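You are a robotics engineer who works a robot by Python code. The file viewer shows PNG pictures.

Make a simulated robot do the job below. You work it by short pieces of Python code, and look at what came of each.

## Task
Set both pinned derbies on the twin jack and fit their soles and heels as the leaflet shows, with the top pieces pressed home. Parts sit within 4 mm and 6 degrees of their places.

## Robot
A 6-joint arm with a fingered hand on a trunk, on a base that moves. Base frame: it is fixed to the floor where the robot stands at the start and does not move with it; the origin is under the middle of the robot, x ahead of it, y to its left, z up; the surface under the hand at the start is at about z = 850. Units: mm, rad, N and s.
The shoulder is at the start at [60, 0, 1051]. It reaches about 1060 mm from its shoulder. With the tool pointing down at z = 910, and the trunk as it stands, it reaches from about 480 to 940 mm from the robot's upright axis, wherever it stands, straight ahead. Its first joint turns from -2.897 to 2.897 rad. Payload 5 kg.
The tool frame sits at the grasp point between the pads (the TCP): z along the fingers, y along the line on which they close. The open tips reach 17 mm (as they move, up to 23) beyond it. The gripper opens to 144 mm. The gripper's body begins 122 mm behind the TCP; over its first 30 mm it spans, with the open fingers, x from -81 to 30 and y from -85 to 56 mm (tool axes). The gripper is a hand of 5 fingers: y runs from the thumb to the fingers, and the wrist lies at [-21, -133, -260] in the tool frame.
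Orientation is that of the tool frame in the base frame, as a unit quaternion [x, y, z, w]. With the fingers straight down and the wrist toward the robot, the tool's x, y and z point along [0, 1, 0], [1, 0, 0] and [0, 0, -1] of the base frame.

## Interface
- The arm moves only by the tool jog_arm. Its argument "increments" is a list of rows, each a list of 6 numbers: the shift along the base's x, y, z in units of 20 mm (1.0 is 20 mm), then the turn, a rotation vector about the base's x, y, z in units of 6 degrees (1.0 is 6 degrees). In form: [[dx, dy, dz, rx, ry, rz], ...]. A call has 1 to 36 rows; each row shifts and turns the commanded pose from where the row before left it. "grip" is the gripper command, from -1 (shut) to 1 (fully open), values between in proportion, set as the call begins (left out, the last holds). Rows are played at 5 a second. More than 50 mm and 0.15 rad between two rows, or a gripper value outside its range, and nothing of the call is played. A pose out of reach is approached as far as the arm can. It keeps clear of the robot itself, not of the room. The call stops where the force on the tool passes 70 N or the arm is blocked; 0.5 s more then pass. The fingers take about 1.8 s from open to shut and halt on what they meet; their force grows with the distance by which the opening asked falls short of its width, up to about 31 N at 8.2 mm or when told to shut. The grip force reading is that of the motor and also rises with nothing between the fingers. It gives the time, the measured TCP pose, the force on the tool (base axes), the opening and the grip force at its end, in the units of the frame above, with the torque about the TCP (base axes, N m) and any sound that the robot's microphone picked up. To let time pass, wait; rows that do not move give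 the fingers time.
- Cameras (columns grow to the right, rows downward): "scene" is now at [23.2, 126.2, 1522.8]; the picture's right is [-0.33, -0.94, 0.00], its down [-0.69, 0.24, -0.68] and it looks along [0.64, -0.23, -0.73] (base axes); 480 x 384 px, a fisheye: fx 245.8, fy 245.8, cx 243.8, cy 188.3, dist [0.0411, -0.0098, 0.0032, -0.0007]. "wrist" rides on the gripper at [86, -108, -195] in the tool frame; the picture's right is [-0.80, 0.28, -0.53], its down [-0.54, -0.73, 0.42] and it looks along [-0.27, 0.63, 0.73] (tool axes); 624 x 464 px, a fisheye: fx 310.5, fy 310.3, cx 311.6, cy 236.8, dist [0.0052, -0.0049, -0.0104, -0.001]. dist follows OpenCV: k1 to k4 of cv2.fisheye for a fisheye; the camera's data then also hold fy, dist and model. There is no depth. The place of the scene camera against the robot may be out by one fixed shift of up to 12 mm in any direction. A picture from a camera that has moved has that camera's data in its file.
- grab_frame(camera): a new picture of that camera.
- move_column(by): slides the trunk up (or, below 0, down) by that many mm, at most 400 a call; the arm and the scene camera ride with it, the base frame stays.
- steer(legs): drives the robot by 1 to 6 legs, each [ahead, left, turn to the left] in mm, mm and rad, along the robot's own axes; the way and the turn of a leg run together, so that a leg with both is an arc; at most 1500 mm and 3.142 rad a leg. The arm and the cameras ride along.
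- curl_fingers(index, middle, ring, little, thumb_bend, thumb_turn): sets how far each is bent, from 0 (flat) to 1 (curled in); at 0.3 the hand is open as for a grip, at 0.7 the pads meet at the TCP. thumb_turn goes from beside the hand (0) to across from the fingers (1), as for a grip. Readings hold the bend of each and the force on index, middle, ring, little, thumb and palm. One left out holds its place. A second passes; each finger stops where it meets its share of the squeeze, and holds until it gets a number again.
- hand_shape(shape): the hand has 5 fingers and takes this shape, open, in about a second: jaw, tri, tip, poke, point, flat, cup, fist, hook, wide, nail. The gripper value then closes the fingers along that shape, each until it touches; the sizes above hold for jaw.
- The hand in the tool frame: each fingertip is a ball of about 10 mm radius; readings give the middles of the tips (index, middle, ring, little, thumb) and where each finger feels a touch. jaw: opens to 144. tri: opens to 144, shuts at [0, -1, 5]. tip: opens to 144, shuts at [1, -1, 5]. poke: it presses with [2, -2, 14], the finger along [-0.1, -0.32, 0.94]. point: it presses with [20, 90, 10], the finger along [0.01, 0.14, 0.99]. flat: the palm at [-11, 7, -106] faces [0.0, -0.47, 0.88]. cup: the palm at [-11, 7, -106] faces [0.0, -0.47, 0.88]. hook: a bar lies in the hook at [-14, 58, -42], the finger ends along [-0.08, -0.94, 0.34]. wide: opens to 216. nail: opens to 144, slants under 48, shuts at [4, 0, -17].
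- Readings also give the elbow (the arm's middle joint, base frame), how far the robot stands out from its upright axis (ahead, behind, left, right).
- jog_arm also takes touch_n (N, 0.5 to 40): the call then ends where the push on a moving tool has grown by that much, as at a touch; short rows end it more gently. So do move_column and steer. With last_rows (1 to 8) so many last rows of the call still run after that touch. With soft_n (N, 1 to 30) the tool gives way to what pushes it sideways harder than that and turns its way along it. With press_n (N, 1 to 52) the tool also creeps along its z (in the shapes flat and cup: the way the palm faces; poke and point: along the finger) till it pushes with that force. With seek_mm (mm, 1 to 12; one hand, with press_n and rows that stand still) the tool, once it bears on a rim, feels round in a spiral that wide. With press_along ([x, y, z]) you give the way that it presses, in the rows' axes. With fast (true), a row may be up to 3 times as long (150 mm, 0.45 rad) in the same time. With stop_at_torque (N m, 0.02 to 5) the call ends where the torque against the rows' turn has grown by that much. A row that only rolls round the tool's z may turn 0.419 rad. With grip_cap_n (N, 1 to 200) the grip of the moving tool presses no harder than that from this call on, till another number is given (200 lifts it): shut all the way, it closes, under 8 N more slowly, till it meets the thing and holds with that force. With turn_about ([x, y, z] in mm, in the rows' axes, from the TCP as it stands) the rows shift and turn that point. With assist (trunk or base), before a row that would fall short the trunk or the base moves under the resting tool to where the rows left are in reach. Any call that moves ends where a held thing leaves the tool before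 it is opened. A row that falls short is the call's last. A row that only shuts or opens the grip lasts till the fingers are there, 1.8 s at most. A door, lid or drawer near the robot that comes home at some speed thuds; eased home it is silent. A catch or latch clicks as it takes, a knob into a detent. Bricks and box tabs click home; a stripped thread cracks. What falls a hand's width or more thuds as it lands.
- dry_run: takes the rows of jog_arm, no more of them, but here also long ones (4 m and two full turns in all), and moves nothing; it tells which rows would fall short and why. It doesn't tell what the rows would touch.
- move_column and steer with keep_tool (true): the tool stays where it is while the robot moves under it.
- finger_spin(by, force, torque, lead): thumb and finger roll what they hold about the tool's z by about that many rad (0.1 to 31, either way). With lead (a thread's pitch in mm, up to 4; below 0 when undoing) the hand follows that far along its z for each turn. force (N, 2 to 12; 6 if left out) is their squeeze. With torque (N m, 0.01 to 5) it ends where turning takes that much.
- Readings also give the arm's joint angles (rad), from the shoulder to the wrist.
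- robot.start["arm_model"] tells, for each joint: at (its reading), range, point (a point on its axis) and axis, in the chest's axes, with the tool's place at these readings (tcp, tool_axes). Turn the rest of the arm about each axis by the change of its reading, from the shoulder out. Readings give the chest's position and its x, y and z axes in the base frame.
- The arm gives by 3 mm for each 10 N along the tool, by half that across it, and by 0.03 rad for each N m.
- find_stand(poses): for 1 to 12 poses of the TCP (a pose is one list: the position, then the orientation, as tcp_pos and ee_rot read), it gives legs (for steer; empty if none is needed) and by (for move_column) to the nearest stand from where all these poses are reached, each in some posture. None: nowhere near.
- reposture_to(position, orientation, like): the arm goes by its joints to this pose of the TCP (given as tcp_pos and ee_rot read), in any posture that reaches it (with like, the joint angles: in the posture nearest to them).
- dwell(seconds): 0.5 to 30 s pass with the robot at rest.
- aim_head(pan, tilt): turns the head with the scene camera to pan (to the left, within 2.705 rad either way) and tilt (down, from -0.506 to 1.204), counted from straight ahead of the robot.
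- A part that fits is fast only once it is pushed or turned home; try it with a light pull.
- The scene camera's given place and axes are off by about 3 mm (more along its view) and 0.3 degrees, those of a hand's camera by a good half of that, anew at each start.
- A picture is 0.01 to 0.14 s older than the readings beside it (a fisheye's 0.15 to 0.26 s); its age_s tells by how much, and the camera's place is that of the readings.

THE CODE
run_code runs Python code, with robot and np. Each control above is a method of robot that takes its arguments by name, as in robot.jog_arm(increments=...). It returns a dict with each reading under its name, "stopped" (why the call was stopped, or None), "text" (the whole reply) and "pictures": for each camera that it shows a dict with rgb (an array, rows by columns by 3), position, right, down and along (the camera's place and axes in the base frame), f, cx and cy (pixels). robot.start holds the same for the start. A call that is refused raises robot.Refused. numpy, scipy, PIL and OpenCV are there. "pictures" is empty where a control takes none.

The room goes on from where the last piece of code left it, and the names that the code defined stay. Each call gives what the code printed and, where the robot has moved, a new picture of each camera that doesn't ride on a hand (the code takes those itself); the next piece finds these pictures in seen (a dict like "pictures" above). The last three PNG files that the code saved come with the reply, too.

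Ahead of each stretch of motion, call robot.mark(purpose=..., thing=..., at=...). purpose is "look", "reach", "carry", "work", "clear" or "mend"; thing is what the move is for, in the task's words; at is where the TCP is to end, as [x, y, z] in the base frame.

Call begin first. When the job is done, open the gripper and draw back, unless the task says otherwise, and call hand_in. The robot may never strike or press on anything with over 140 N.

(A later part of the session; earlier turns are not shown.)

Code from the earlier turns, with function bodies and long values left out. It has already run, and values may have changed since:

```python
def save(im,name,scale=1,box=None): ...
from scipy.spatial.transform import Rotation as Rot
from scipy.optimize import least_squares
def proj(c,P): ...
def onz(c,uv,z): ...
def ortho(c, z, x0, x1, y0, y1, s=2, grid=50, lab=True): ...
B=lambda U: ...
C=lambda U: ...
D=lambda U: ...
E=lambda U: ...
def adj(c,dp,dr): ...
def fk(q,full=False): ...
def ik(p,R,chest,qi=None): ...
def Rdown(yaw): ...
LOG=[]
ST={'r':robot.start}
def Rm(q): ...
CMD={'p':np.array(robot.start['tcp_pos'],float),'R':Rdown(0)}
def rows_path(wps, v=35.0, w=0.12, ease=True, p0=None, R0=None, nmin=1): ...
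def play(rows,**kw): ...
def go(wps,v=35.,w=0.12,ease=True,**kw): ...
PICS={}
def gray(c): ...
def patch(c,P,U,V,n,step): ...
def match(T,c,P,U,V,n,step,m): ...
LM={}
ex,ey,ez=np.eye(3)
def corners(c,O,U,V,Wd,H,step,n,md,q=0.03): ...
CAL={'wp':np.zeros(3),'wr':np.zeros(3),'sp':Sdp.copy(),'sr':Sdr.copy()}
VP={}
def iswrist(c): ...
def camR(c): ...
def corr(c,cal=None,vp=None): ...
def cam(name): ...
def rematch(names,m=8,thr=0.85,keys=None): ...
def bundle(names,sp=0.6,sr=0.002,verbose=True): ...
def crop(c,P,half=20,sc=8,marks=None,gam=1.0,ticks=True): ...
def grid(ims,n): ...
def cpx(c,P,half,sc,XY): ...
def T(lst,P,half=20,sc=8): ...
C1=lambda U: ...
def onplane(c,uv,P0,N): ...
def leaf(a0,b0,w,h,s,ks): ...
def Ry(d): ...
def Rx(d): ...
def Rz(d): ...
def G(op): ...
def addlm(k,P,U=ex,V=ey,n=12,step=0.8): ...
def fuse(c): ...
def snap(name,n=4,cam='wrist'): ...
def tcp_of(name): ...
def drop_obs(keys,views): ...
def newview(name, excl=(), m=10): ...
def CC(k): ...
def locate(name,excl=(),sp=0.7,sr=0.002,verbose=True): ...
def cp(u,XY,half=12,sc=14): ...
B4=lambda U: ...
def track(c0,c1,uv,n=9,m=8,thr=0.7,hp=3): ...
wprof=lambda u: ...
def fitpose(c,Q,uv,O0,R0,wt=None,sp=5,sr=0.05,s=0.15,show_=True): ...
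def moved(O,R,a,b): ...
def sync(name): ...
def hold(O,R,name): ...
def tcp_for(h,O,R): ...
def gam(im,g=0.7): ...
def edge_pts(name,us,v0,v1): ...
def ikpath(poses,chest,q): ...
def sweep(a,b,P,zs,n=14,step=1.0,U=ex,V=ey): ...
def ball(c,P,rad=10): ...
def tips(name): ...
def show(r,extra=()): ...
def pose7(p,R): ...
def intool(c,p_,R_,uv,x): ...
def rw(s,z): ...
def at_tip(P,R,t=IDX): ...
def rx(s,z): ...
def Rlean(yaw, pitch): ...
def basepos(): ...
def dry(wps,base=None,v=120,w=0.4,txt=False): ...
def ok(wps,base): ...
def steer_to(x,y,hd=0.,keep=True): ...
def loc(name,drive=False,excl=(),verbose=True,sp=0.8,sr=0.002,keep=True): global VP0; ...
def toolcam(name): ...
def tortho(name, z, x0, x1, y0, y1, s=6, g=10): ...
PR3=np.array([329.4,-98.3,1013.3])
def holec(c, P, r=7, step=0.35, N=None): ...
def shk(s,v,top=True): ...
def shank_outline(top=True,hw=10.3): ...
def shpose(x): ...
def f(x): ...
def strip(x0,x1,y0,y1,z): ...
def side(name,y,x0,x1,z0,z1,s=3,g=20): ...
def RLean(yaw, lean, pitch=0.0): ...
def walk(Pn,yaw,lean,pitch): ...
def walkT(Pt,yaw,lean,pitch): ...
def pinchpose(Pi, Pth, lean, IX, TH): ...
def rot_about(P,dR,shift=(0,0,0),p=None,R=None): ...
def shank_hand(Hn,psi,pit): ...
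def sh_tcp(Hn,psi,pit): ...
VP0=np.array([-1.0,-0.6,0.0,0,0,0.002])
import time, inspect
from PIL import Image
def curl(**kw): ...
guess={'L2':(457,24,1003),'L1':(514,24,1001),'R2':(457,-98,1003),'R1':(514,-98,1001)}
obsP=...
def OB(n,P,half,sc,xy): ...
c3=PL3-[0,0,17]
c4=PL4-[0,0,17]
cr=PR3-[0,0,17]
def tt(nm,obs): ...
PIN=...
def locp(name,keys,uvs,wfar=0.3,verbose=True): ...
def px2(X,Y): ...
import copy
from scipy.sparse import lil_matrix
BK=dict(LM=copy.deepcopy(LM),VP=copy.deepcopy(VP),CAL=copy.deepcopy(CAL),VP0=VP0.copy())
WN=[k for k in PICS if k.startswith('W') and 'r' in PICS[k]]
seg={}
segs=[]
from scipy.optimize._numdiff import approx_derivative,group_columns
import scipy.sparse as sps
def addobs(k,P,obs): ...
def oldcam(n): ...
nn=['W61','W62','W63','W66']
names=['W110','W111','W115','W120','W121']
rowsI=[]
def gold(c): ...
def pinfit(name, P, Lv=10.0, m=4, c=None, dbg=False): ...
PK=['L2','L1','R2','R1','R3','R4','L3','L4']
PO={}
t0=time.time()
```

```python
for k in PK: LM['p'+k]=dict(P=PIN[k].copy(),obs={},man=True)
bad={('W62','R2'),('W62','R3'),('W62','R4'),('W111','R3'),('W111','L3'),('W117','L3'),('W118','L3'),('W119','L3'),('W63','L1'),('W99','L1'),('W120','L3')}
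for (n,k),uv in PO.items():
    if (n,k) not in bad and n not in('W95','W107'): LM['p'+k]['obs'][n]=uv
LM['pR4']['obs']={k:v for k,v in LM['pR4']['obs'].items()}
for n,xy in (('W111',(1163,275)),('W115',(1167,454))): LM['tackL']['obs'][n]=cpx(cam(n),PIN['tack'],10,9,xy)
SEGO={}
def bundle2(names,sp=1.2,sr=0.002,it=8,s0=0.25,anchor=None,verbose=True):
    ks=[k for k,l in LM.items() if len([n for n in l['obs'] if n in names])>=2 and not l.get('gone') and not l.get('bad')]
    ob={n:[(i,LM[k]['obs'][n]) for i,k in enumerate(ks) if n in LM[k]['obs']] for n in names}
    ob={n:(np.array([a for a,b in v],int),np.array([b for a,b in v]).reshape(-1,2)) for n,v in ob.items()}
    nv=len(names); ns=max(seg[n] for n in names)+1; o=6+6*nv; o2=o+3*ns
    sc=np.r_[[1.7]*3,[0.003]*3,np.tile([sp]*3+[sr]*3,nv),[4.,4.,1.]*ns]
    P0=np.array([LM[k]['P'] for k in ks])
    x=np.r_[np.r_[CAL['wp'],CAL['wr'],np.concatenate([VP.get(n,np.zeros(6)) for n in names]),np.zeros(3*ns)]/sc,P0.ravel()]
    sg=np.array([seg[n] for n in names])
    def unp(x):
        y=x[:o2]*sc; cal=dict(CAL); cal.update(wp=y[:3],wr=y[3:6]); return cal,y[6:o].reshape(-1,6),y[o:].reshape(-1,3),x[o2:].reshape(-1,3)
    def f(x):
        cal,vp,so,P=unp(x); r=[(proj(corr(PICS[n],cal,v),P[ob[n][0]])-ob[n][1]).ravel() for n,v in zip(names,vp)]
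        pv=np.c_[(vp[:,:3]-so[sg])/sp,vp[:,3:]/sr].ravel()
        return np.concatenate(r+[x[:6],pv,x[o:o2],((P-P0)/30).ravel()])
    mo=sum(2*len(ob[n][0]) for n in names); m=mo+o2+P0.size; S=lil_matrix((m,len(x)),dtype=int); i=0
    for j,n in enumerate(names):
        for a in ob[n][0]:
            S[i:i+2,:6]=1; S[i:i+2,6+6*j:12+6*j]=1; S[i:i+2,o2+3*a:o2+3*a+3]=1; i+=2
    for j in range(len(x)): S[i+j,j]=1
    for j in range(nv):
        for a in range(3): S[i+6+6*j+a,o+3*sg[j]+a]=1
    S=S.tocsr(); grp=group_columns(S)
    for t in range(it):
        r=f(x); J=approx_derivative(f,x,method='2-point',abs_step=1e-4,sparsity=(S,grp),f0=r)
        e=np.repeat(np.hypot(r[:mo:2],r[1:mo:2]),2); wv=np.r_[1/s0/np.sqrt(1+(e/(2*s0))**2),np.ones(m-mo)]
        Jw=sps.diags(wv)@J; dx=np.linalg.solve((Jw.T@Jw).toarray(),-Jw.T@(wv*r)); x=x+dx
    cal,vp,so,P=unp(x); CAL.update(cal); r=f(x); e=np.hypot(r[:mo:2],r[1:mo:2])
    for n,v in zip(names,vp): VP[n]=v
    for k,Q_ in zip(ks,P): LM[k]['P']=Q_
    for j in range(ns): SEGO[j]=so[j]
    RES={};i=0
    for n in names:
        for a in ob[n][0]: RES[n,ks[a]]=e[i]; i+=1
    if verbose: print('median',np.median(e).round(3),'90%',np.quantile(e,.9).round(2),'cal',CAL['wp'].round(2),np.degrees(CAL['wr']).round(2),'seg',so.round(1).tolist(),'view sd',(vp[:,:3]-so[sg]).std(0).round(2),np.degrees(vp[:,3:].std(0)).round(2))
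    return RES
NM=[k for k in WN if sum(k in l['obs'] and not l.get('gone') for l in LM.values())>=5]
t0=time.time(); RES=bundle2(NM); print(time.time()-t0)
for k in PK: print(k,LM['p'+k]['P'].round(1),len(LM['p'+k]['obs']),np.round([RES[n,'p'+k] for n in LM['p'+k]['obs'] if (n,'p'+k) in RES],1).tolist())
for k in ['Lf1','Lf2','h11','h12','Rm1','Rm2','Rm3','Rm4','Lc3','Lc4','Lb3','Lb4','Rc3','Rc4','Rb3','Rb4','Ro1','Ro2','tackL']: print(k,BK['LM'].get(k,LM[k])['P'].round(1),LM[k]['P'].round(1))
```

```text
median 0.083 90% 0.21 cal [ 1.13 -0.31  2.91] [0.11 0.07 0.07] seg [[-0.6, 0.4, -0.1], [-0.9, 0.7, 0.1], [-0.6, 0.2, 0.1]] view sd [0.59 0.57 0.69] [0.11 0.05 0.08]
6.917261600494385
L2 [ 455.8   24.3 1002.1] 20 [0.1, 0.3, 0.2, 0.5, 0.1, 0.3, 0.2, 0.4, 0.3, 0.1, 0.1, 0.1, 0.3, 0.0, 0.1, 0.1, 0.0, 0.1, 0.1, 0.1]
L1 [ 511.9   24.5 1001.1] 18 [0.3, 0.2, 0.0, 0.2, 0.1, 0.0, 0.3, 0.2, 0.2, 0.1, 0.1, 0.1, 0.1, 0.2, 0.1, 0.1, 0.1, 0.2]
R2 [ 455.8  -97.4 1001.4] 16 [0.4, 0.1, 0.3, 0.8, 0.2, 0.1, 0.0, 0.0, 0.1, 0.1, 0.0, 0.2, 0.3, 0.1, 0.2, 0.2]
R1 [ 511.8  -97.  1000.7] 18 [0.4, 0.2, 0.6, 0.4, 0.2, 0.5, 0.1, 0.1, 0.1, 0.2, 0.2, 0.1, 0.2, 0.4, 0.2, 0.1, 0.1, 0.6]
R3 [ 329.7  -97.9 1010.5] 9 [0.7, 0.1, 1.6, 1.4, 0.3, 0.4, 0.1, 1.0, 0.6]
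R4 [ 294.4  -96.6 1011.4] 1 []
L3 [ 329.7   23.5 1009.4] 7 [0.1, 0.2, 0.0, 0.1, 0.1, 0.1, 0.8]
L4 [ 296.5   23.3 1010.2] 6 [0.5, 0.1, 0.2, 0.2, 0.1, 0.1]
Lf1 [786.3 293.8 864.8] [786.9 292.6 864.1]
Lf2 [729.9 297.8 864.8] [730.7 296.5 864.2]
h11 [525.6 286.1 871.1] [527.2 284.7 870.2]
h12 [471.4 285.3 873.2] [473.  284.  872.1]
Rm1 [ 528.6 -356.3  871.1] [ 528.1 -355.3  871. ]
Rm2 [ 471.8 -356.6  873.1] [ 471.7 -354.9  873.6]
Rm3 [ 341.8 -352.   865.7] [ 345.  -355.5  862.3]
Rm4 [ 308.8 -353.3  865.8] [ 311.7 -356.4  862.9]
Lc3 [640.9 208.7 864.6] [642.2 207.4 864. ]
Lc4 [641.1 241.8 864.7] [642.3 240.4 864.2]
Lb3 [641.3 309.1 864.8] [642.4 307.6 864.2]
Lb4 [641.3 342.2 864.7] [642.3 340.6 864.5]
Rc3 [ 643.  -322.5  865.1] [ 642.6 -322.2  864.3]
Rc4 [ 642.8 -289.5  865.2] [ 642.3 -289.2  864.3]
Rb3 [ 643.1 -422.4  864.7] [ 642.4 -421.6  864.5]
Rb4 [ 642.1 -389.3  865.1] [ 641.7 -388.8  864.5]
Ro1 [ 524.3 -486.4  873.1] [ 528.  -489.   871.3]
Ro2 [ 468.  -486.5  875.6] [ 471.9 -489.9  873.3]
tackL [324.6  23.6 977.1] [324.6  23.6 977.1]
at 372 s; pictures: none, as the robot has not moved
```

```python
for n in NM:
    keep={k:l['obs'][n] for k,l in LM.items() if n in l['obs']}
    # only add new matches; keep the old ones
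    newview(n,(),3)
    for k,uv in keep.items(): LM[k]['obs'][n]=uv
for n,k in [('W99','pR3'),('W112','pR3'),('W113','pR3'),('W114','pR3')]: pass
RES=bundle2(NM,it=4)
for (n,k),e in RES.items():
    if e>0.8: LM[k]['obs'].pop(n,None)
RES=bundle2(NM,it=4)
for k in PK: PIN[k]=LM['p'+k]['P'].copy()
PIN['R4']=PIN['R3']+(PIN['L4']-PIN['L3'])*[1,1,0]; PIN['R4'][2]=PIN['L4'][2]; LM['pR4']['P']=PIN['R4'].copy()
print({k:PIN[k].round(1).tolist() for k in PK})
LV={k:(9 if k[1] in '12' else 18) for k in PK}
VP0=np.r_[SEGO[2],0,0,0]
def loc(name,drive=False,excl=(),verbose=True,sp=1.0,sr=0.0018,keep=True,pins=True):
    global VP0
    v0=VP0.copy(); VP[name]=v0.copy(); seg[name]=max(seg.values())+(1 if drive and name not in seg else 0)
    if drive: sp,sr=8.,0.008
    sc=np.r_[[sp]*3,[sr]*3]; ks=[]
    ms=((22,6,3) if drive else (8,3))
    for it,m in enumerate(ms):
        newview(name,excl,m)
        if pins and it==len(ms)-1:
            for k in PK:
                LM['p'+k]['obs'].pop(name,None)
                if LV[k]<=0 or k in excl or np.linalg.norm(PIN[k]-PICS[name]['position'])>480: continue
                o=pinfit(name,LM['p'+k]['P'],LV[k],m=2)
                if o and o[1]>0.9 and o[2]>0.06 and np.linalg.norm(o[0]-proj(cam(name),LM['p'+k]['P']))<3.5: LM['p'+k]['obs'][name]=o[0]
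        ks=[k for k,l in LM.items() if name in l['obs'] and (len(l['obs'])>=3 or l.get('man')) and not l.get('gone') and not l.get('new')]
        if len(ks)<3:
            print(name,'few landmarks',ks,'tcp',tcp_of(name)[0].round(1)); return
        P=np.array([LM[k]['P'] for k in ks]); uv=np.array([LM[k]['obs'][name] for k in ks])
        def f(x):
            e=(proj(corr(PICS[name],vp=v0+x*sc),P)-uv).ravel()
            return np.r_[np.sign(e)*np.sqrt(2*(np.sqrt(1+(e/0.2)**2)-1)),x]
        s=least_squares(f,np.zeros(6)); VP[name]=v0+s.x*sc
    ev=proj(cam(name),P)-uv; e=np.linalg.norm(ev,axis=1)
    for k,ee in zip(ks,e):
        if ee>0.8: LM[k]['obs'].pop(name)
    if drive: VP0=VP[name].copy(); VP0[3:5]=0
    elif keep: VP0[:3]=0.75*VP0[:3]+0.25*VP[name][:3]; VP0[5]=0.8*VP0[5]+0.2*VP[name][5]
    if verbose:
        p_,R_=tcp_of(name); cov=np.linalg.inv(s.jac.T@s.jac); sd_=np.sqrt(np.diag(cov))[:3]*sp
        print(name,len(ks),'pts, med',np.median(e).round(2),'vp',VP[name][:3].round(1),'sd',sd_.round(1),'tcp',p_.round(1),'rpy',Rot.from_matrix(R_@Rdown(0).T).as_euler('xyz',degrees=True).round(2),' '.join(f"{k[1:]}{d.round(1).tolist()}" for k,d in zip(ks,ev) if k[0]=='p' and k[1] in 'LR'))
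for n in ['W110','W111','W112','W115','W120','W121']: loc(n,keep=False)
```

```text
median 0.097 90% 0.28 cal [ 1.15 -0.29  3.03] [0.11 0.04 0.09] seg [[-0.2, 0.1, -0.1], [-0.6, 0.5, 0.1], [-0.2, 0.1, 0.1]] view sd [0.61 0.6  0.69] [0.11 0.05 0.08]
median 0.092 90% 0.24 cal [ 1.23 -0.29  2.91] [0.11 0.05 0.09] seg [[-0.0, -0.0, -0.1], [-0.4, 0.3, 0.1], [0.0, -0.0, 0.1]] view sd [0.59 0.6  0.68] [0.11 0.05 0.08]
{'L2': [456.6, 23.9, 1001.6], 'L1': [512.8, 24.0, 1000.7], 'R2': [456.5, -98.0, 1001.0], 'R1': [512.5, -97.5, 1000.5], 'R3': [330.2, -98.3, 1010.4], 'R4': [297.0, -98.5, 1010.0], 'L3': [330.3, 22.9, 1009.2], 'L4': [297.1, 22.7, 1010.0]}
W110 28 pts, med 0.14 vp [-0.8 -0.7  1.1] sd [0.1 0.2 0.3] tcp [ 344.6   57.8 1047.1] rpy [ -8.09  -1.27 -89.57] L2[0.1, -0.3] L1[0.1, -0.2] R2[-0.1, 0.1] R1[0.1, 0.1]
W111 25 pts, med 0.16 vp [ 0.6 -0.5  1.8] sd [0.1 0.1 0.2] tcp [ 320.3   23.8 1021.3] rpy [ -7.93  -0.73 -89.52] L2[-0.0, -0.1] L1[0.0, -0.2] R2[-0.0, 0.1] R1[0.1, 0.0] R3[-2.3, 1.6]
W112 22 pts, med 0.16 vp [ 0.6 -0.2  1.2] sd [0.1 0.1 0.2] tcp [ 319.2   24.2 1011.9] rpy [ -7.93  -0.83 -89.59] L2[0.1, -0.1] L1[0.0, -0.2] R2[0.0, -0.0] R1[0.0, 0.0] R3[-1.0, 0.6]
W115 22 pts, med 0.11 vp [-0.8  0.4  0.4] sd [0.1 0.1 0.2] tcp [ 318.5   24.7 1004. ] rpy [ -7.91  -0.83 -89.55] L2[-0.0, -0.1] L1[0.0, -0.0] R2[0.1, -0.0] R1[0.0, 0.1] R3[-0.1, 0.1]
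W120 27 pts, med 0.12 vp [-1.3  1.1  0.8] sd [0.1 0.1 0.2] tcp [ 307.2   25.7 1007. ] rpy [  0.2   -0.88 -88.11] L2[-0.0, 0.1] L1[0.0, -0.0] R2[0.1, -0.1] R1[0.0, -0.0]
W121 25 pts, med 0.19 vp [ 0.3  0.1 -0.3] sd [0.1 0.1 0.2] tcp [308.2  25.1 976.8] rpy [  0.31  -1.01 -88.07] L2[-0.0, 0.1] L1[-0.1, 0.2] R2[0.1, 0.1] R1[-0.0, 0.5] L3[-0.1, -1.2] R3[0.5, -0.5]
at 372 s; pictures: none, as the robot has not moved
```

```python
print(tcp_of('W99')[0],tcp_of('W100')[0],LM['Lf2']['P'].round(1),LM['Lf1']['P'].round(1))
ims=[ortho(cam(k),990,405,585,-35,85,3.4,grid=20) for k in ['W60','W62','W111']]
Image.fromarray(np.hstack(ims)).save('a.png')
ims=[side(k,24,400,600,960,1020,5,10) for k in ['W95','W99','W107']]
Image.fromarray(np.vstack(ims)).save('b.png')
print([cam(k)['position'].round() for k in ['W60','W62','W111','W95','W99','W107']])
```

```text
[465.85574916 155.2526616  843.35862456] [466.27853893 155.52652463 843.04122808] [731.4 296.2 864.1] [787.5 292.3 864.2]
[array([ 460.,  -53., 1249.]), array([ 261.,  -13., 1228.]), array([ 430.,  132., 1200.]), array([ 546.,  292., 1073.]), array([ 516.,  284., 1035.]), array([ 516.,  284., 1077.])]
at 372 s; pictures: a.png, b.png
```

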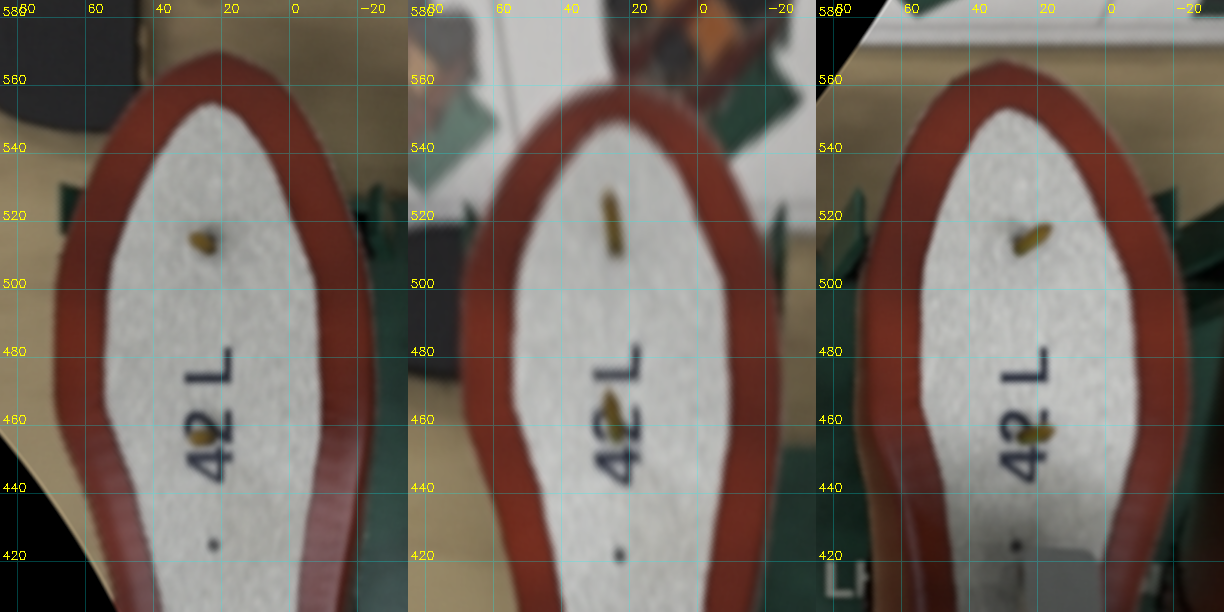

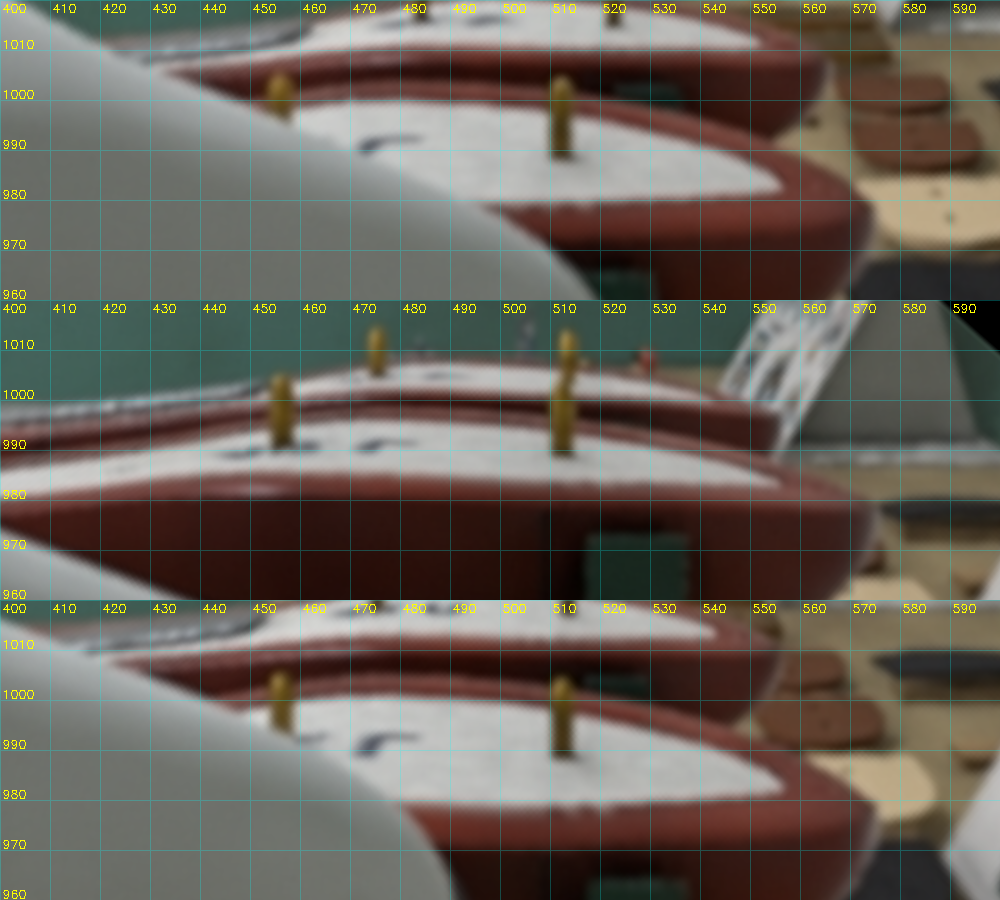

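```python
def shape(s):
    r=robot.hand_shape(shape=s); ST['r']=r; LOG.append((np.zeros((1,6)),{'shape':s},{k:v for k,v in r.items() if k!='pictures'})); return r
sync('W121')
Rf=RLean(-92,-6,1.5)
robot.mark(purpose='clear',thing='left shank',at=[308,25,1030])
wps=[(CMD['p']+[0,0,50],CMD['R'])]
w2=[((420,120,1045),RLean(-90,-2,1)),((640,285,980),Rf)]
print(dry(wps+w2+[((751,296,900),Rf),((751,296,866),Rf)]))
r=play(rows_path(wps,v=22,ease=False)); show(r)
robot.mark(purpose='reach',thing='left cork filler',at=[751,296,868])
r=go(w2,v=45); show(r)
r=shape('tri'); show(r,['fingertips','bend'])
snap('W122'); loc('W122')
save(PICS['W122'],'a.png',2)
```

```text
would fall short: row 4 (row 4: the arm is stretched; short by 9.0 mm and 0.0 rad; another posture of the arm reaches the last pose; with assist the r
tcp_pos: [307.7, 26.2, 1024.8] | wrist_force: [-0.6, -0.3, 0.0] | torque: [-0.01, 0.02, 0.01] | opening: 7.8 | grasp_force: 0.0
tcp_pos: [640.8, 283.0, 978.8] | wrist_force: [0.1, -0.5, 0.7] | torque: [0.03, -0.01, 0.02] | opening: 7.8 | grasp_force: 0.1
tcp_pos: [640.7, 282.9, 978.6] | wrist_force: [-0.2, -1.4, 0.3] | torque: [0.01, -0.04, 0.01] | opening: 137.2 | grasp_force: 0.0 | fingertips: [[11.2, 78.5, 5.9], [-13.2, 77.4, 6.3], [-34.9, -10.2, -78.1], [-51.7, -11.5, -86.8], [1.2, -81.7, 3.4]] | bend: [0.32, 0.33, 0.95, 0.96, 0.28, 0.97]
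W122 54 pts, med 0.25 vp [-0.3  0.4 -0.8] sd [0.1 0.1 0.1] tcp [640.6 283.7 977. ] rpy [  5.81  -1.41 -92.14]
at 379 s; pictures: scene, a.png
```

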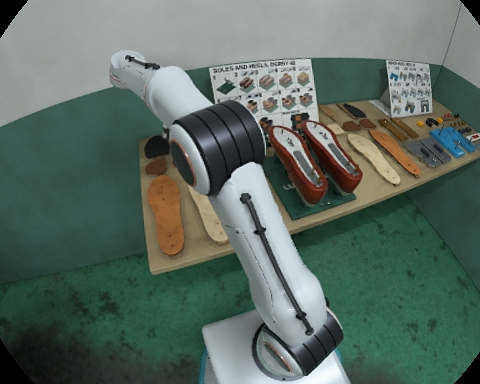

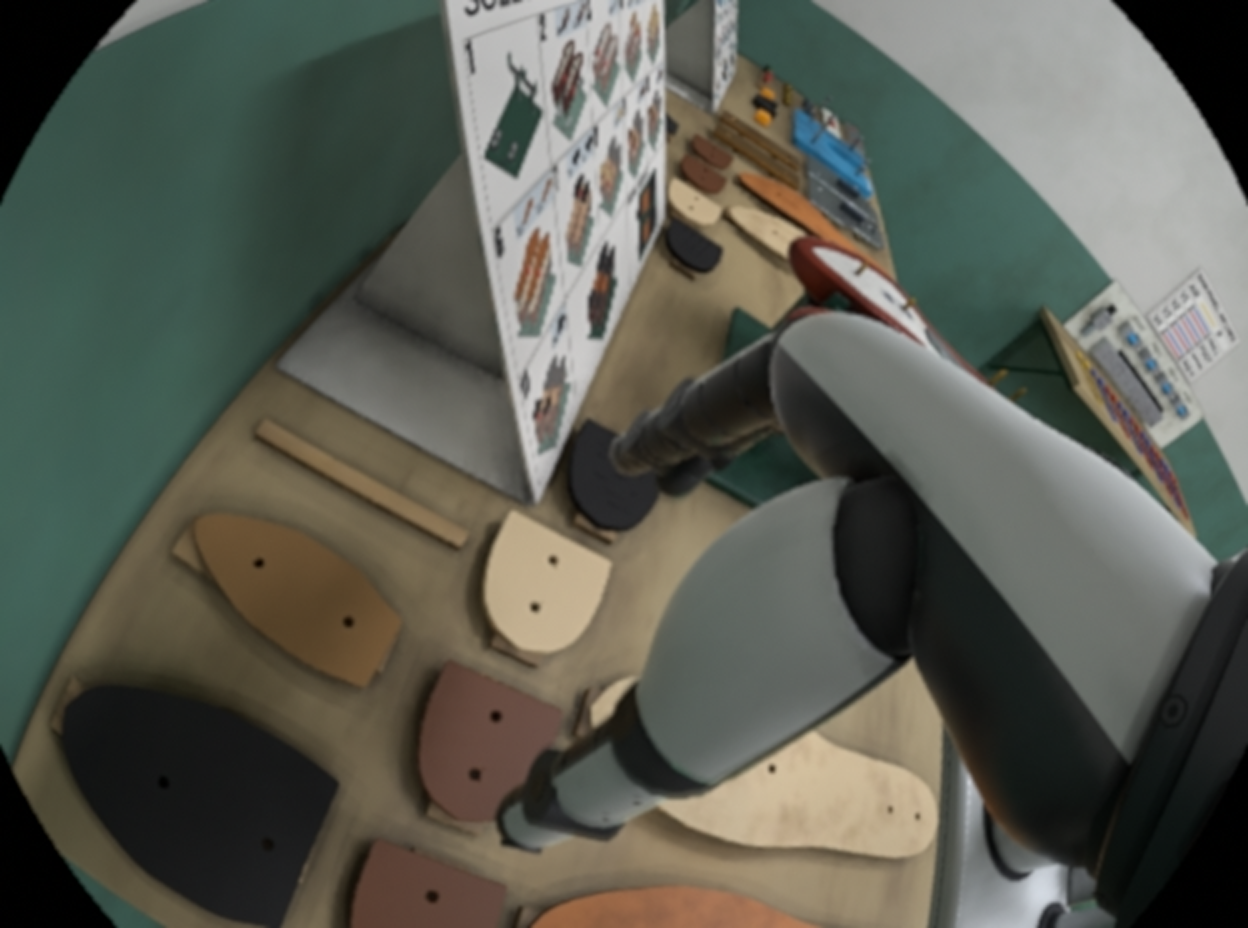

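```python
def drive(dx,dy,keep=False):
    b=ST['r']['robot x, y, heading']; th=b[2]
    r=robot.steer(legs=[[float(dx*np.cos(th)+dy*np.sin(th)),float(-dx*np.sin(th)+dy*np.cos(th)),0.0]],keep_tool=keep); ST['r']=r
    LOG.append((np.zeros((1,6)),{'steer':(dx,dy,keep)},{k:v for k,v in r.items() if k!='pictures'}))
    CMD['p']=np.array(r['tcp_pos'],float); CMD['R']=Rm(r['ee_rot']); return r
r=drive(70,0); show(r,['robot x, y, heading','chest position'])
r=go([((748,296,905),Rf),((750,296,892),Rf)],v=25,grip=G(76),grip_cap_n=200); show(r,['fingertips'])
snap('W123',n=6); loc('W123',drive=True)
print(tips('W123')[[0,1,4]].round(1))
save(PICS['W123'],'a.png',2)
Image.fromarray(gam(ortho(cam('W123'),864.5,690,850,230,370,5,grid=10),0.7)).save('b.png')
```

```text
tcp_pos: [711.1, 283.7, 977.2] | wrist_force: [0.6, -0.8, -0.1] | torque: [0.01, 0.04, 0.03] | opening: 137.0 | grasp_force: 0.1 | robot x, y, heading: [4.2, 220.7, 0.003] | chest position: [4.7, 220.8, 950.4]
tcp_pos: [750.0, 295.4, 889.7] | wrist_force: [0.1, -0.8, 0.0] | torque: [-0.01, 0.02, 0.02] | opening: 73.7 | grasp_force: 0.0 | fingertips: [[12.2, 46.8, 6.0], [-13.5, 47.5, 5.6], [-35.3, -10.3, -79.4], [-50.8, -12.5, -88.3], [-0.6, -45.8, 3.6]]
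W123 few landmarks ['Lb4'] tcp [749.3 295.5 889.3]
[[760.2 248.2 885.8]
 [734.6 248.4 883.6]
 [750.8 341.2 884.5]]
at 385 s; pictures: scene, a.png, b.png
```

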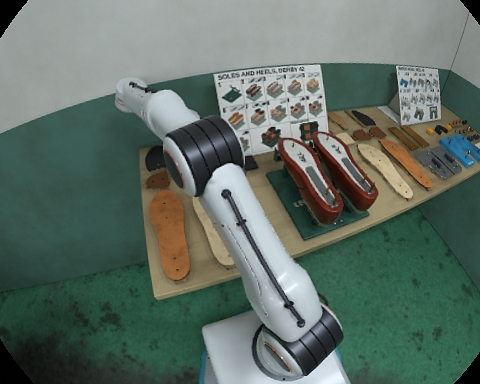

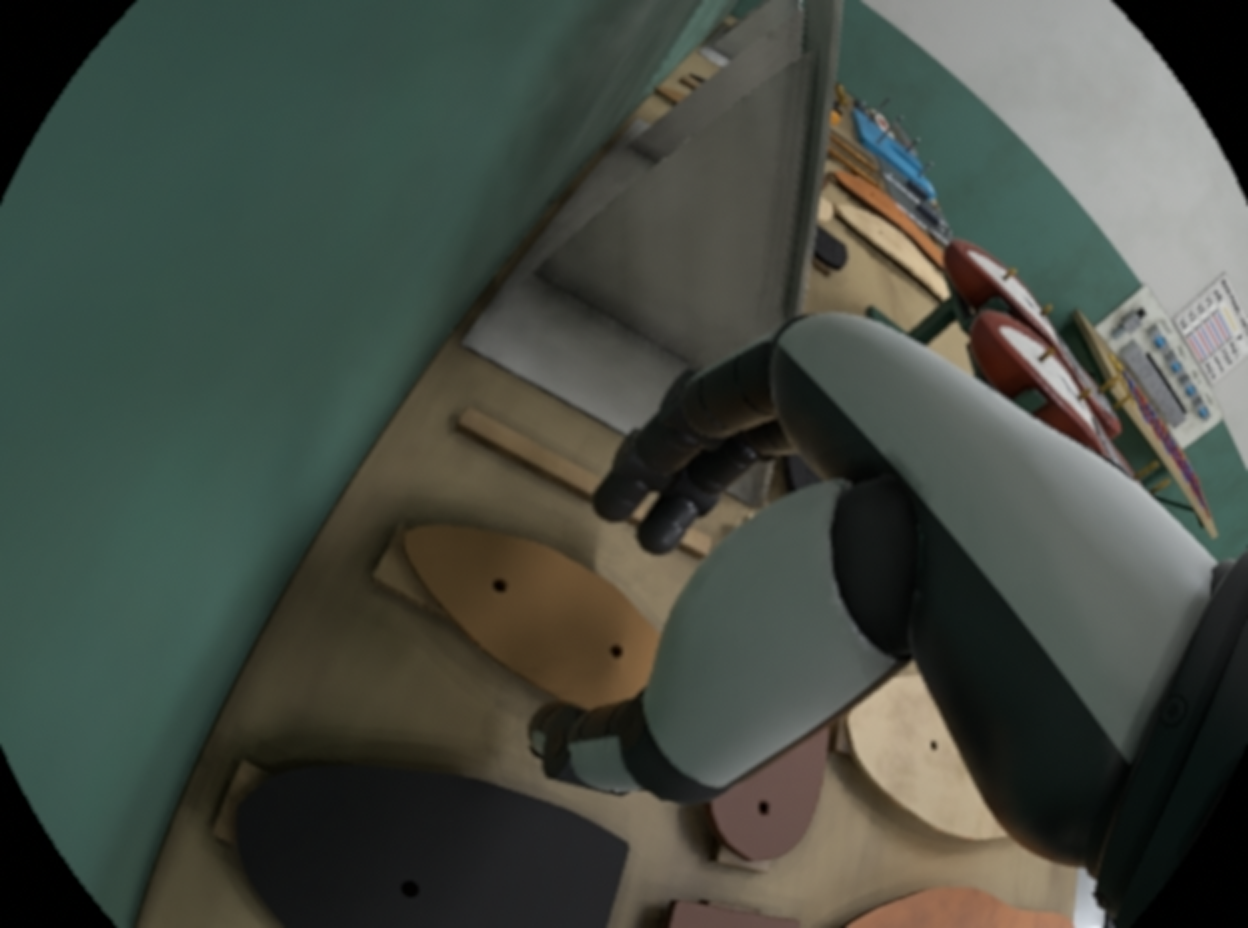

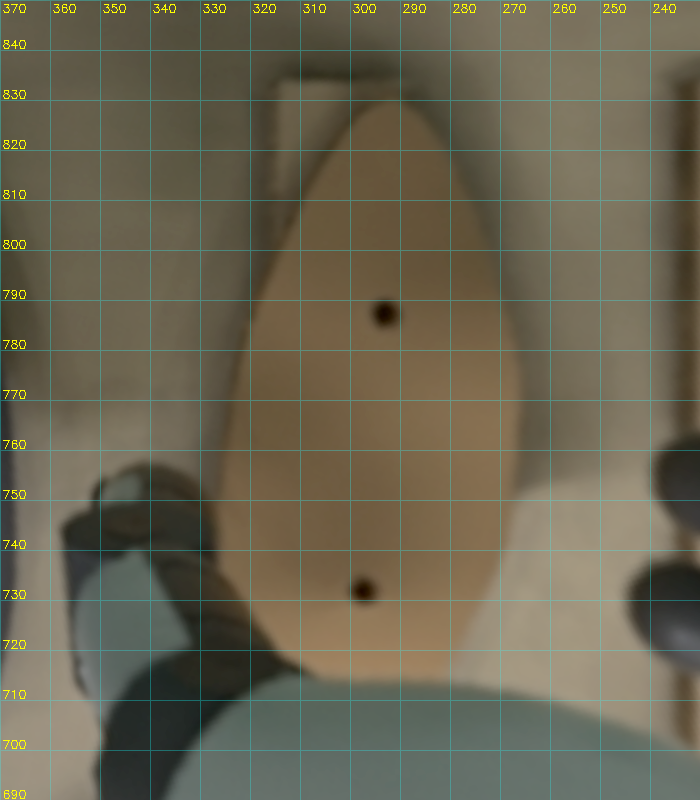

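```python
def loch(name,keys,sp=3.,sr=0.002,setv0=False):
    global VP0
    c=cam(name); P=[];uv=[];kk=[]
    m=PICS[name].pop('mask',None); c=cam(name)
    for k in keys:
        Pk=LM[k]['P'] if isinstance(k,str) else np.array(k,float)
        o=holec(c,Pk,7)
        if o and 2.5<o[2]<8: P.append(Pk); uv.append(o[0]); kk.append((k if isinstance(k,str) else '',round(float(o[1])),round(o[2],1)))
    if m is not None: PICS[name]['mask']=m
    for k,l in LM.items():
        if name in l['obs'] and k not in keys and not l.get('gone') and len(l['obs'])>=3: P.append(l['P']); uv.append(l['obs'][name]); kk.append(k)
    P=np.array(P);uv=np.array(uv); v0=VP0.copy(); sc=np.r_[[sp]*3,[sr]*3]
    def f(x):
        e=(proj(corr(PICS[name],vp=v0+x*sc),P)-uv).ravel()
        return np.r_[np.sign(e)*np.sqrt(2*(np.sqrt(1+(e/0.3)**2)-1)),x]
    s=least_squares(f,np.zeros(6)); VP[name]=v0+s.x*sc
    if setv0: VP0[:3]=VP[name][:3]
    p_,R_=tcp_of(name); print(kk,(proj(cam(name),P)-uv).round(1).tolist(),'vp',VP[name][:3].round(1),np.degrees(VP[name][3:]).round(2),'tcp',p_.round(1))
loch('W123',['Lf1','Lf2','Lh1','Lb4','h11'],sr=0.004,setv0=True)
print(tips('W123')[[0,1,4]].round(1))
# edge heights of the filler from two sides
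a=ortho(cam('W123'),864.5,720,790,255,335,7,grid=10); b=ortho(cam('W122'),864.5,720,790,255,335,7,grid=10)
a2=ortho(cam('W68'),864.5,720,790,255,335,7,grid=10); b2=ortho(cam('W67'),864.5,720,790,255,335,7,grid=10)
Image.fromarray(gam(np.vstack([np.hstack([a,b]),np.hstack([a2,b2])]),0.7)).save('a.png')
print([cam(k)['position'].round() for k in ['W123','W122','W68','W67']])
```

```text
[('Lf1', 101, np.float64(5.6)), ('Lf2', 117, np.float64(5.3)), ('Lh1', 43, np.float64(6.1)), ('Lb4', 149, np.float64(6.0)), ('h11', 200, np.float64(6.0))] [[0.0, 0.6], [0.4, -0.4], [-1.2, 0.0], [0.4, -1.7], [-0.4, 0.9]] vp [0.7 0.7 2.7] [ 0.04 -0.17 -0.35] tcp [750.  296.2 892.2]
[[760.7 248.8 888.6]
 [735.1 249.2 886.4]
 [751.8 341.9 887.4]]
[array([ 819.,  403., 1091.]), array([ 709.,  391., 1176.]), array([ 595.,  350., 1111.]), array([ 514.,  273., 1202.])]
at 385 s; pictures: a.png
```

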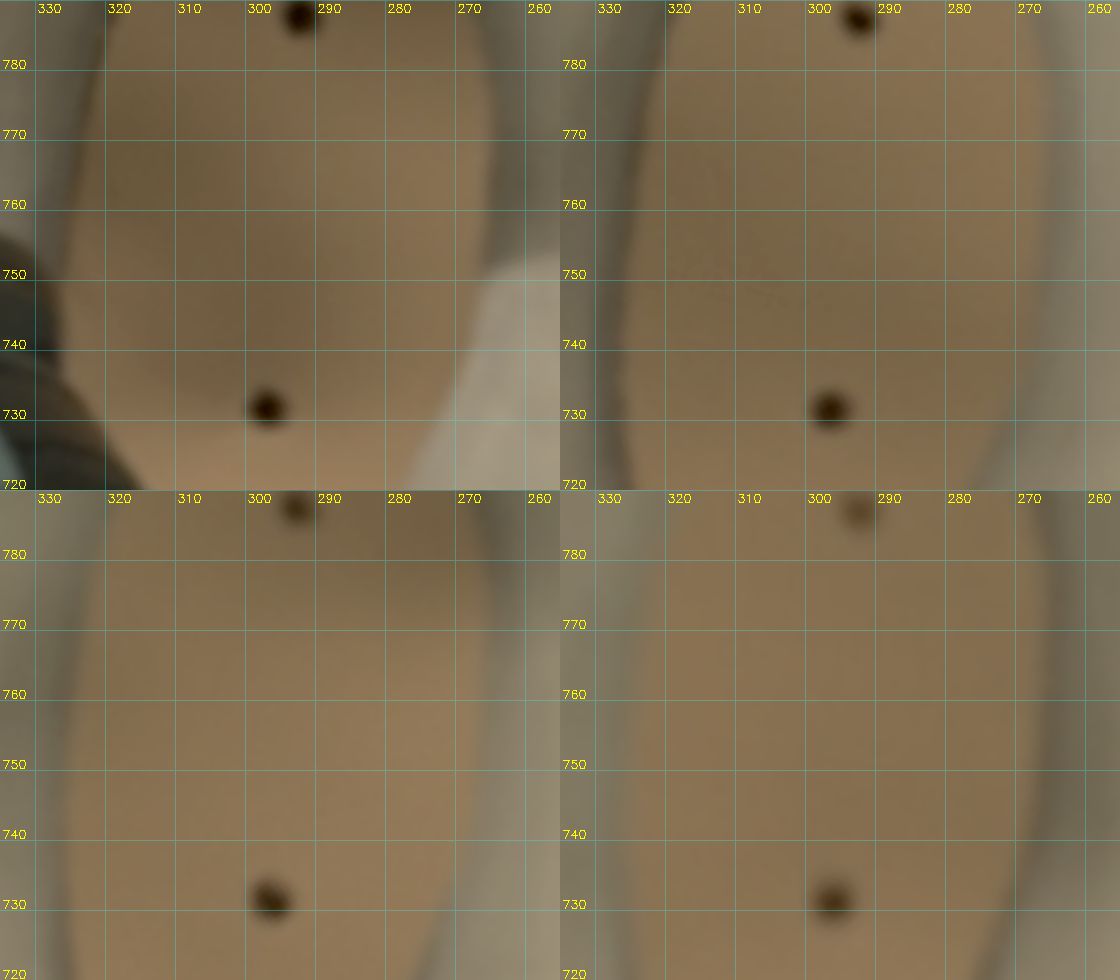

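```python
sync('W123')
r=go([((750.5,296.4,866.5),Rf)],v=5,touch_n=3,grip=G(72)); show(r,['fingertips','touch','finger forces'])
snap('W124',n=6); VP['W124']=VP0.copy(); loch('W124',['Lf1','Lf2','Lh1','Lb4','h11'],sp=1.5,sr=0.003)
print(tips('W124')[[0,1,4]].round(1))
save(PICS['W124'],'a.png',3,(130,200,430,440))
```

```text
stopped: stopped in row 7: the force on the tool changed by as much as was asked; the commanded pose now lies on the row's line, as far along as the tool got | tcp_pos: [750.3, 297.0, 867.9] | wrist_force: [0.6, 0.4, -0.2] | torque: [0.03, 0.0, 0.0] | opening: 72.0 | grasp_force: 0.0 | fingertips: [[12.7, 45.5, 6.7], [-12.0, 46.0, 5.9], [-35.3, -9.6, -78.9], [-52.2, -11.9, -88.3], [0.3, -46.8, 4.6]] | touch: [None, None, None, None, [-8.5, -51.0, 16.4]] | finger forces: [0.0, 0.1, 0.0, 0.0, 0.7, 0.0]
[('Lf1', 78, np.float64(5.6)), ('Lf2', 88, np.float64(5.3)), ('Lh1', 38, np.float64(6.3)), ('Lb4', 149, np.float64(6.0)), ('h11', 227, np.float64(7.2))] [[0.3, 0.8], [0.2, 0.3], [-2.1, -0.1], [-0.6, -0.3], [1.8, -1.7]] vp [ 0.7 -0.4  1.7] [-0.13  0.26 -0.  ] tcp [751.  296.7 869.3]
[[763.  250.7 865. ]
 [738.4 250.8 863.5]
 [753.  343.3 863.6]]
at 387 s; pictures: scene, a.png
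```

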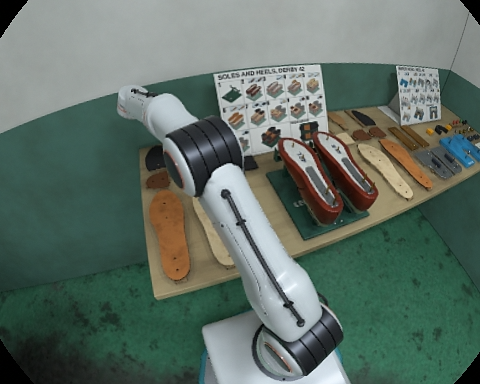

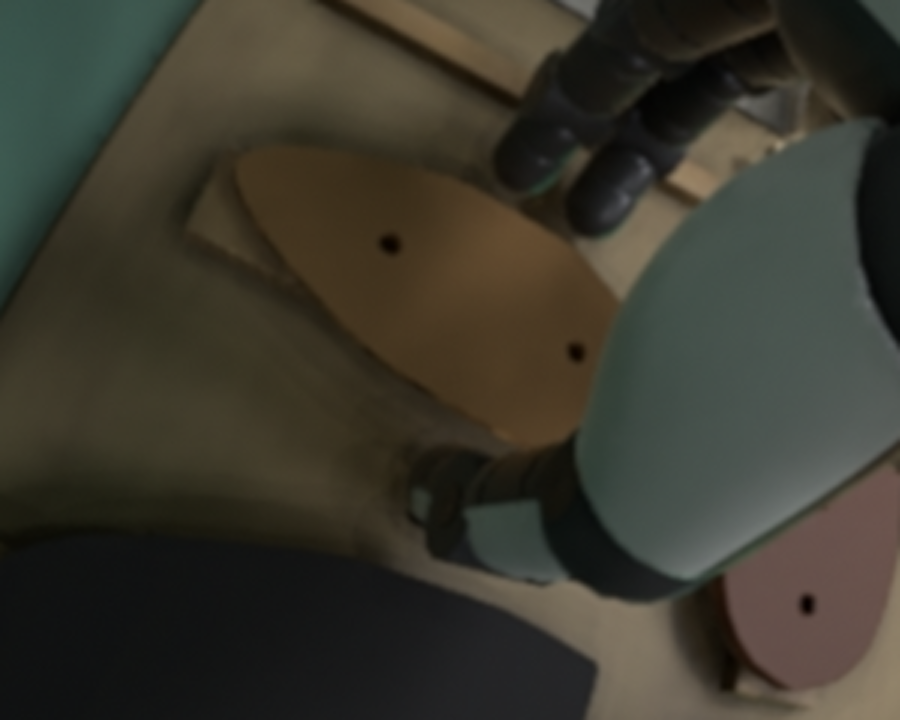

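```python
r=play([[0,0,0.03,0,0,0]]+[[0,0,0,0,0,0]]*4,grip=G(44),grip_cap_n=8); show(r,['fingertips','touch','finger forces'])
snap('W125',n=6); VP['W125']=VP['W124'].copy()
save(PICS['W125'],'a.png',3,(130,200,430,440))
Image.fromarray(gam(tortho('W125',3,-50,90,-50,50,6),0.7)).save('b.png')
```

```text
tcp_pos: [749.2, 296.4, 868.1] | wrist_force: [0.0, 0.3, 0.0] | torque: [0.03, 0.0, 0.0] | opening: 51.4 | grasp_force: 7.5 | fingertips: [[12.6, 35.5, 6.0], [-12.1, 34.1, 5.4], [-34.6, -8.9, -89.8], [-53.1, -9.1, -97.9], [-0.1, -38.6, 4.1]] | touch: [[13.6, 26.8, 5.7], [-10.3, 26.4, 4.8], None, None, [-0.6, -30.4, 5.1]] | finger forces: [4.2, 3.3, 0.0, 0.0, 7.6, 0.1]
at 389 s; pictures: scene, a.png, b.png
```

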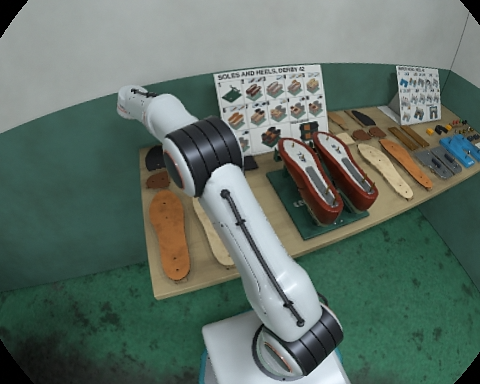

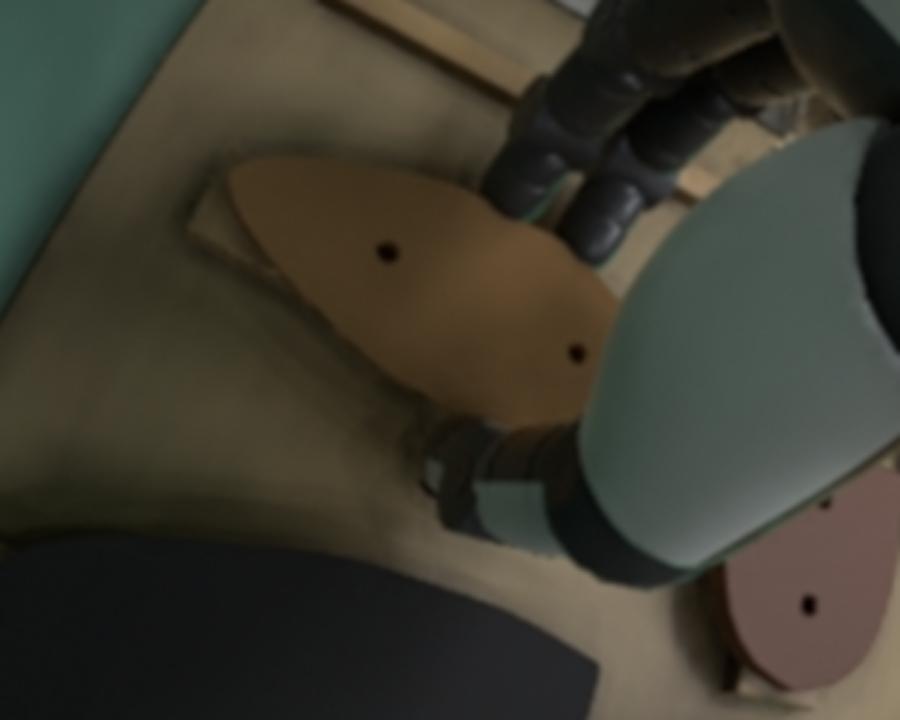

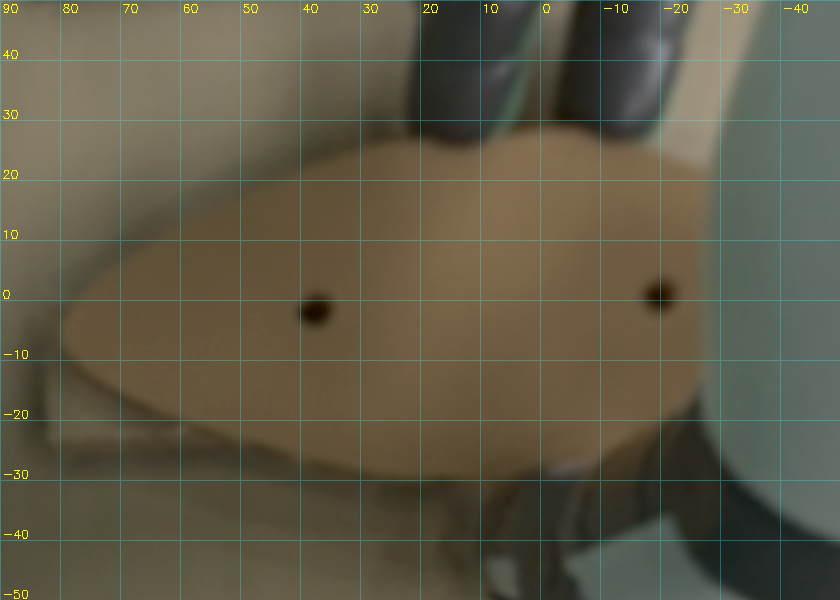

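```python
def holepx(name,Pt,r=6):
    c=toolcam(name); c.pop('mask',None); o=holec(c,Pt,r); return o
def heldholes(name,guess,zs,verbose=True):
    c=toolcam(name); out=[]
    for g,z in zip(guess,zs):
        o=holepx(name,[g[0],g[1],z]); out.append(onz(c,o[0],z))
        if verbose: print('hole',out[-1].round(2),'px',o[0].round(1),'contrast',round(float(o[1])),'dia',round(o[2],1))
    out=np.array(out)
    if verbose: print('spacings',np.linalg.norm(np.diff(out,axis=0),axis=1).round(2))
    return out
H0=heldholes('W125',[(37,0),(-19,0)],[8.2,2.3])
for k in ['Lf1','Lf2','h33','h34']: LM[k]['gone']=True
robot.mark(purpose='carry',thing='left cork filler',at=[477,24,1008])
sync('W125')
Rq=RLean(-87.5,-6,1.5)
wps=[((745,296,905),Rf),((660,280,1010),Rf),((560,150,1050),RLean(-89,-6,1.5)),((470,95,1045),Rq)]
print(dry(wps+[((477,24,1008),Rq)]))
r=go(wps,v=40); show(r,['fingertips','touch','finger forces'])
snap('W126',n=6); loc('W126',drive=True)
H1=heldholes('W126',[(37,0),(-19,0)],[8.2,2.3])
save(PICS['W126'],'a.png',2)
```

```text
hole [36.25  0.94  8.2 ] px [258.7 283.7] contrast 82 dia 5.7
hole [-19.5    0.27   2.3 ] px [321.9 317.5] contrast 91 dia 5.4
spacings [56.06]
every row is in reach
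tcp_pos: [468.7, 96.8, 1045.8] | wrist_force: [0.1, 1.0, 0.3] | torque: [0.01, 0.03, -0.01] | opening: 51.3 | grasp_force: 8.1 | fingertips: [[12.6, 35.5, 6.0], [-12.1, 34.1, 5.4], [-36.3, -6.9, -92.3], [-52.0, -6.9, -100.5], [-0.1, -38.6, 4.1]] | touch: [[13.3, 27.6, 5.7], [-9.2, 26.6, 5.0], None, None, [-0.6, -29.9, 3.3]] | finger forces: [4.2, 3.2, 0.0, 0.0, 7.4, 0.0]
W126 68 pts, med 0.16 vp [-0.1 -1.4 -0.2] sd [0.1 0.1 0.2] tcp [ 469.    96.1 1045.5] rpy [  6.6   -1.33 -87.73] L2[0.2, -0.9] L1[-0.3, -0.1] R1[0.1, -0.2]
hole [36.31  1.53  8.2 ] px [259.  283.1] contrast 58 dia 6.3
hole [-19.85   0.82   2.3 ] px [322.5 317.1] contrast 67 dia 5.6
spacings [56.47]
at 392 s; pictures: scene, a.png
```

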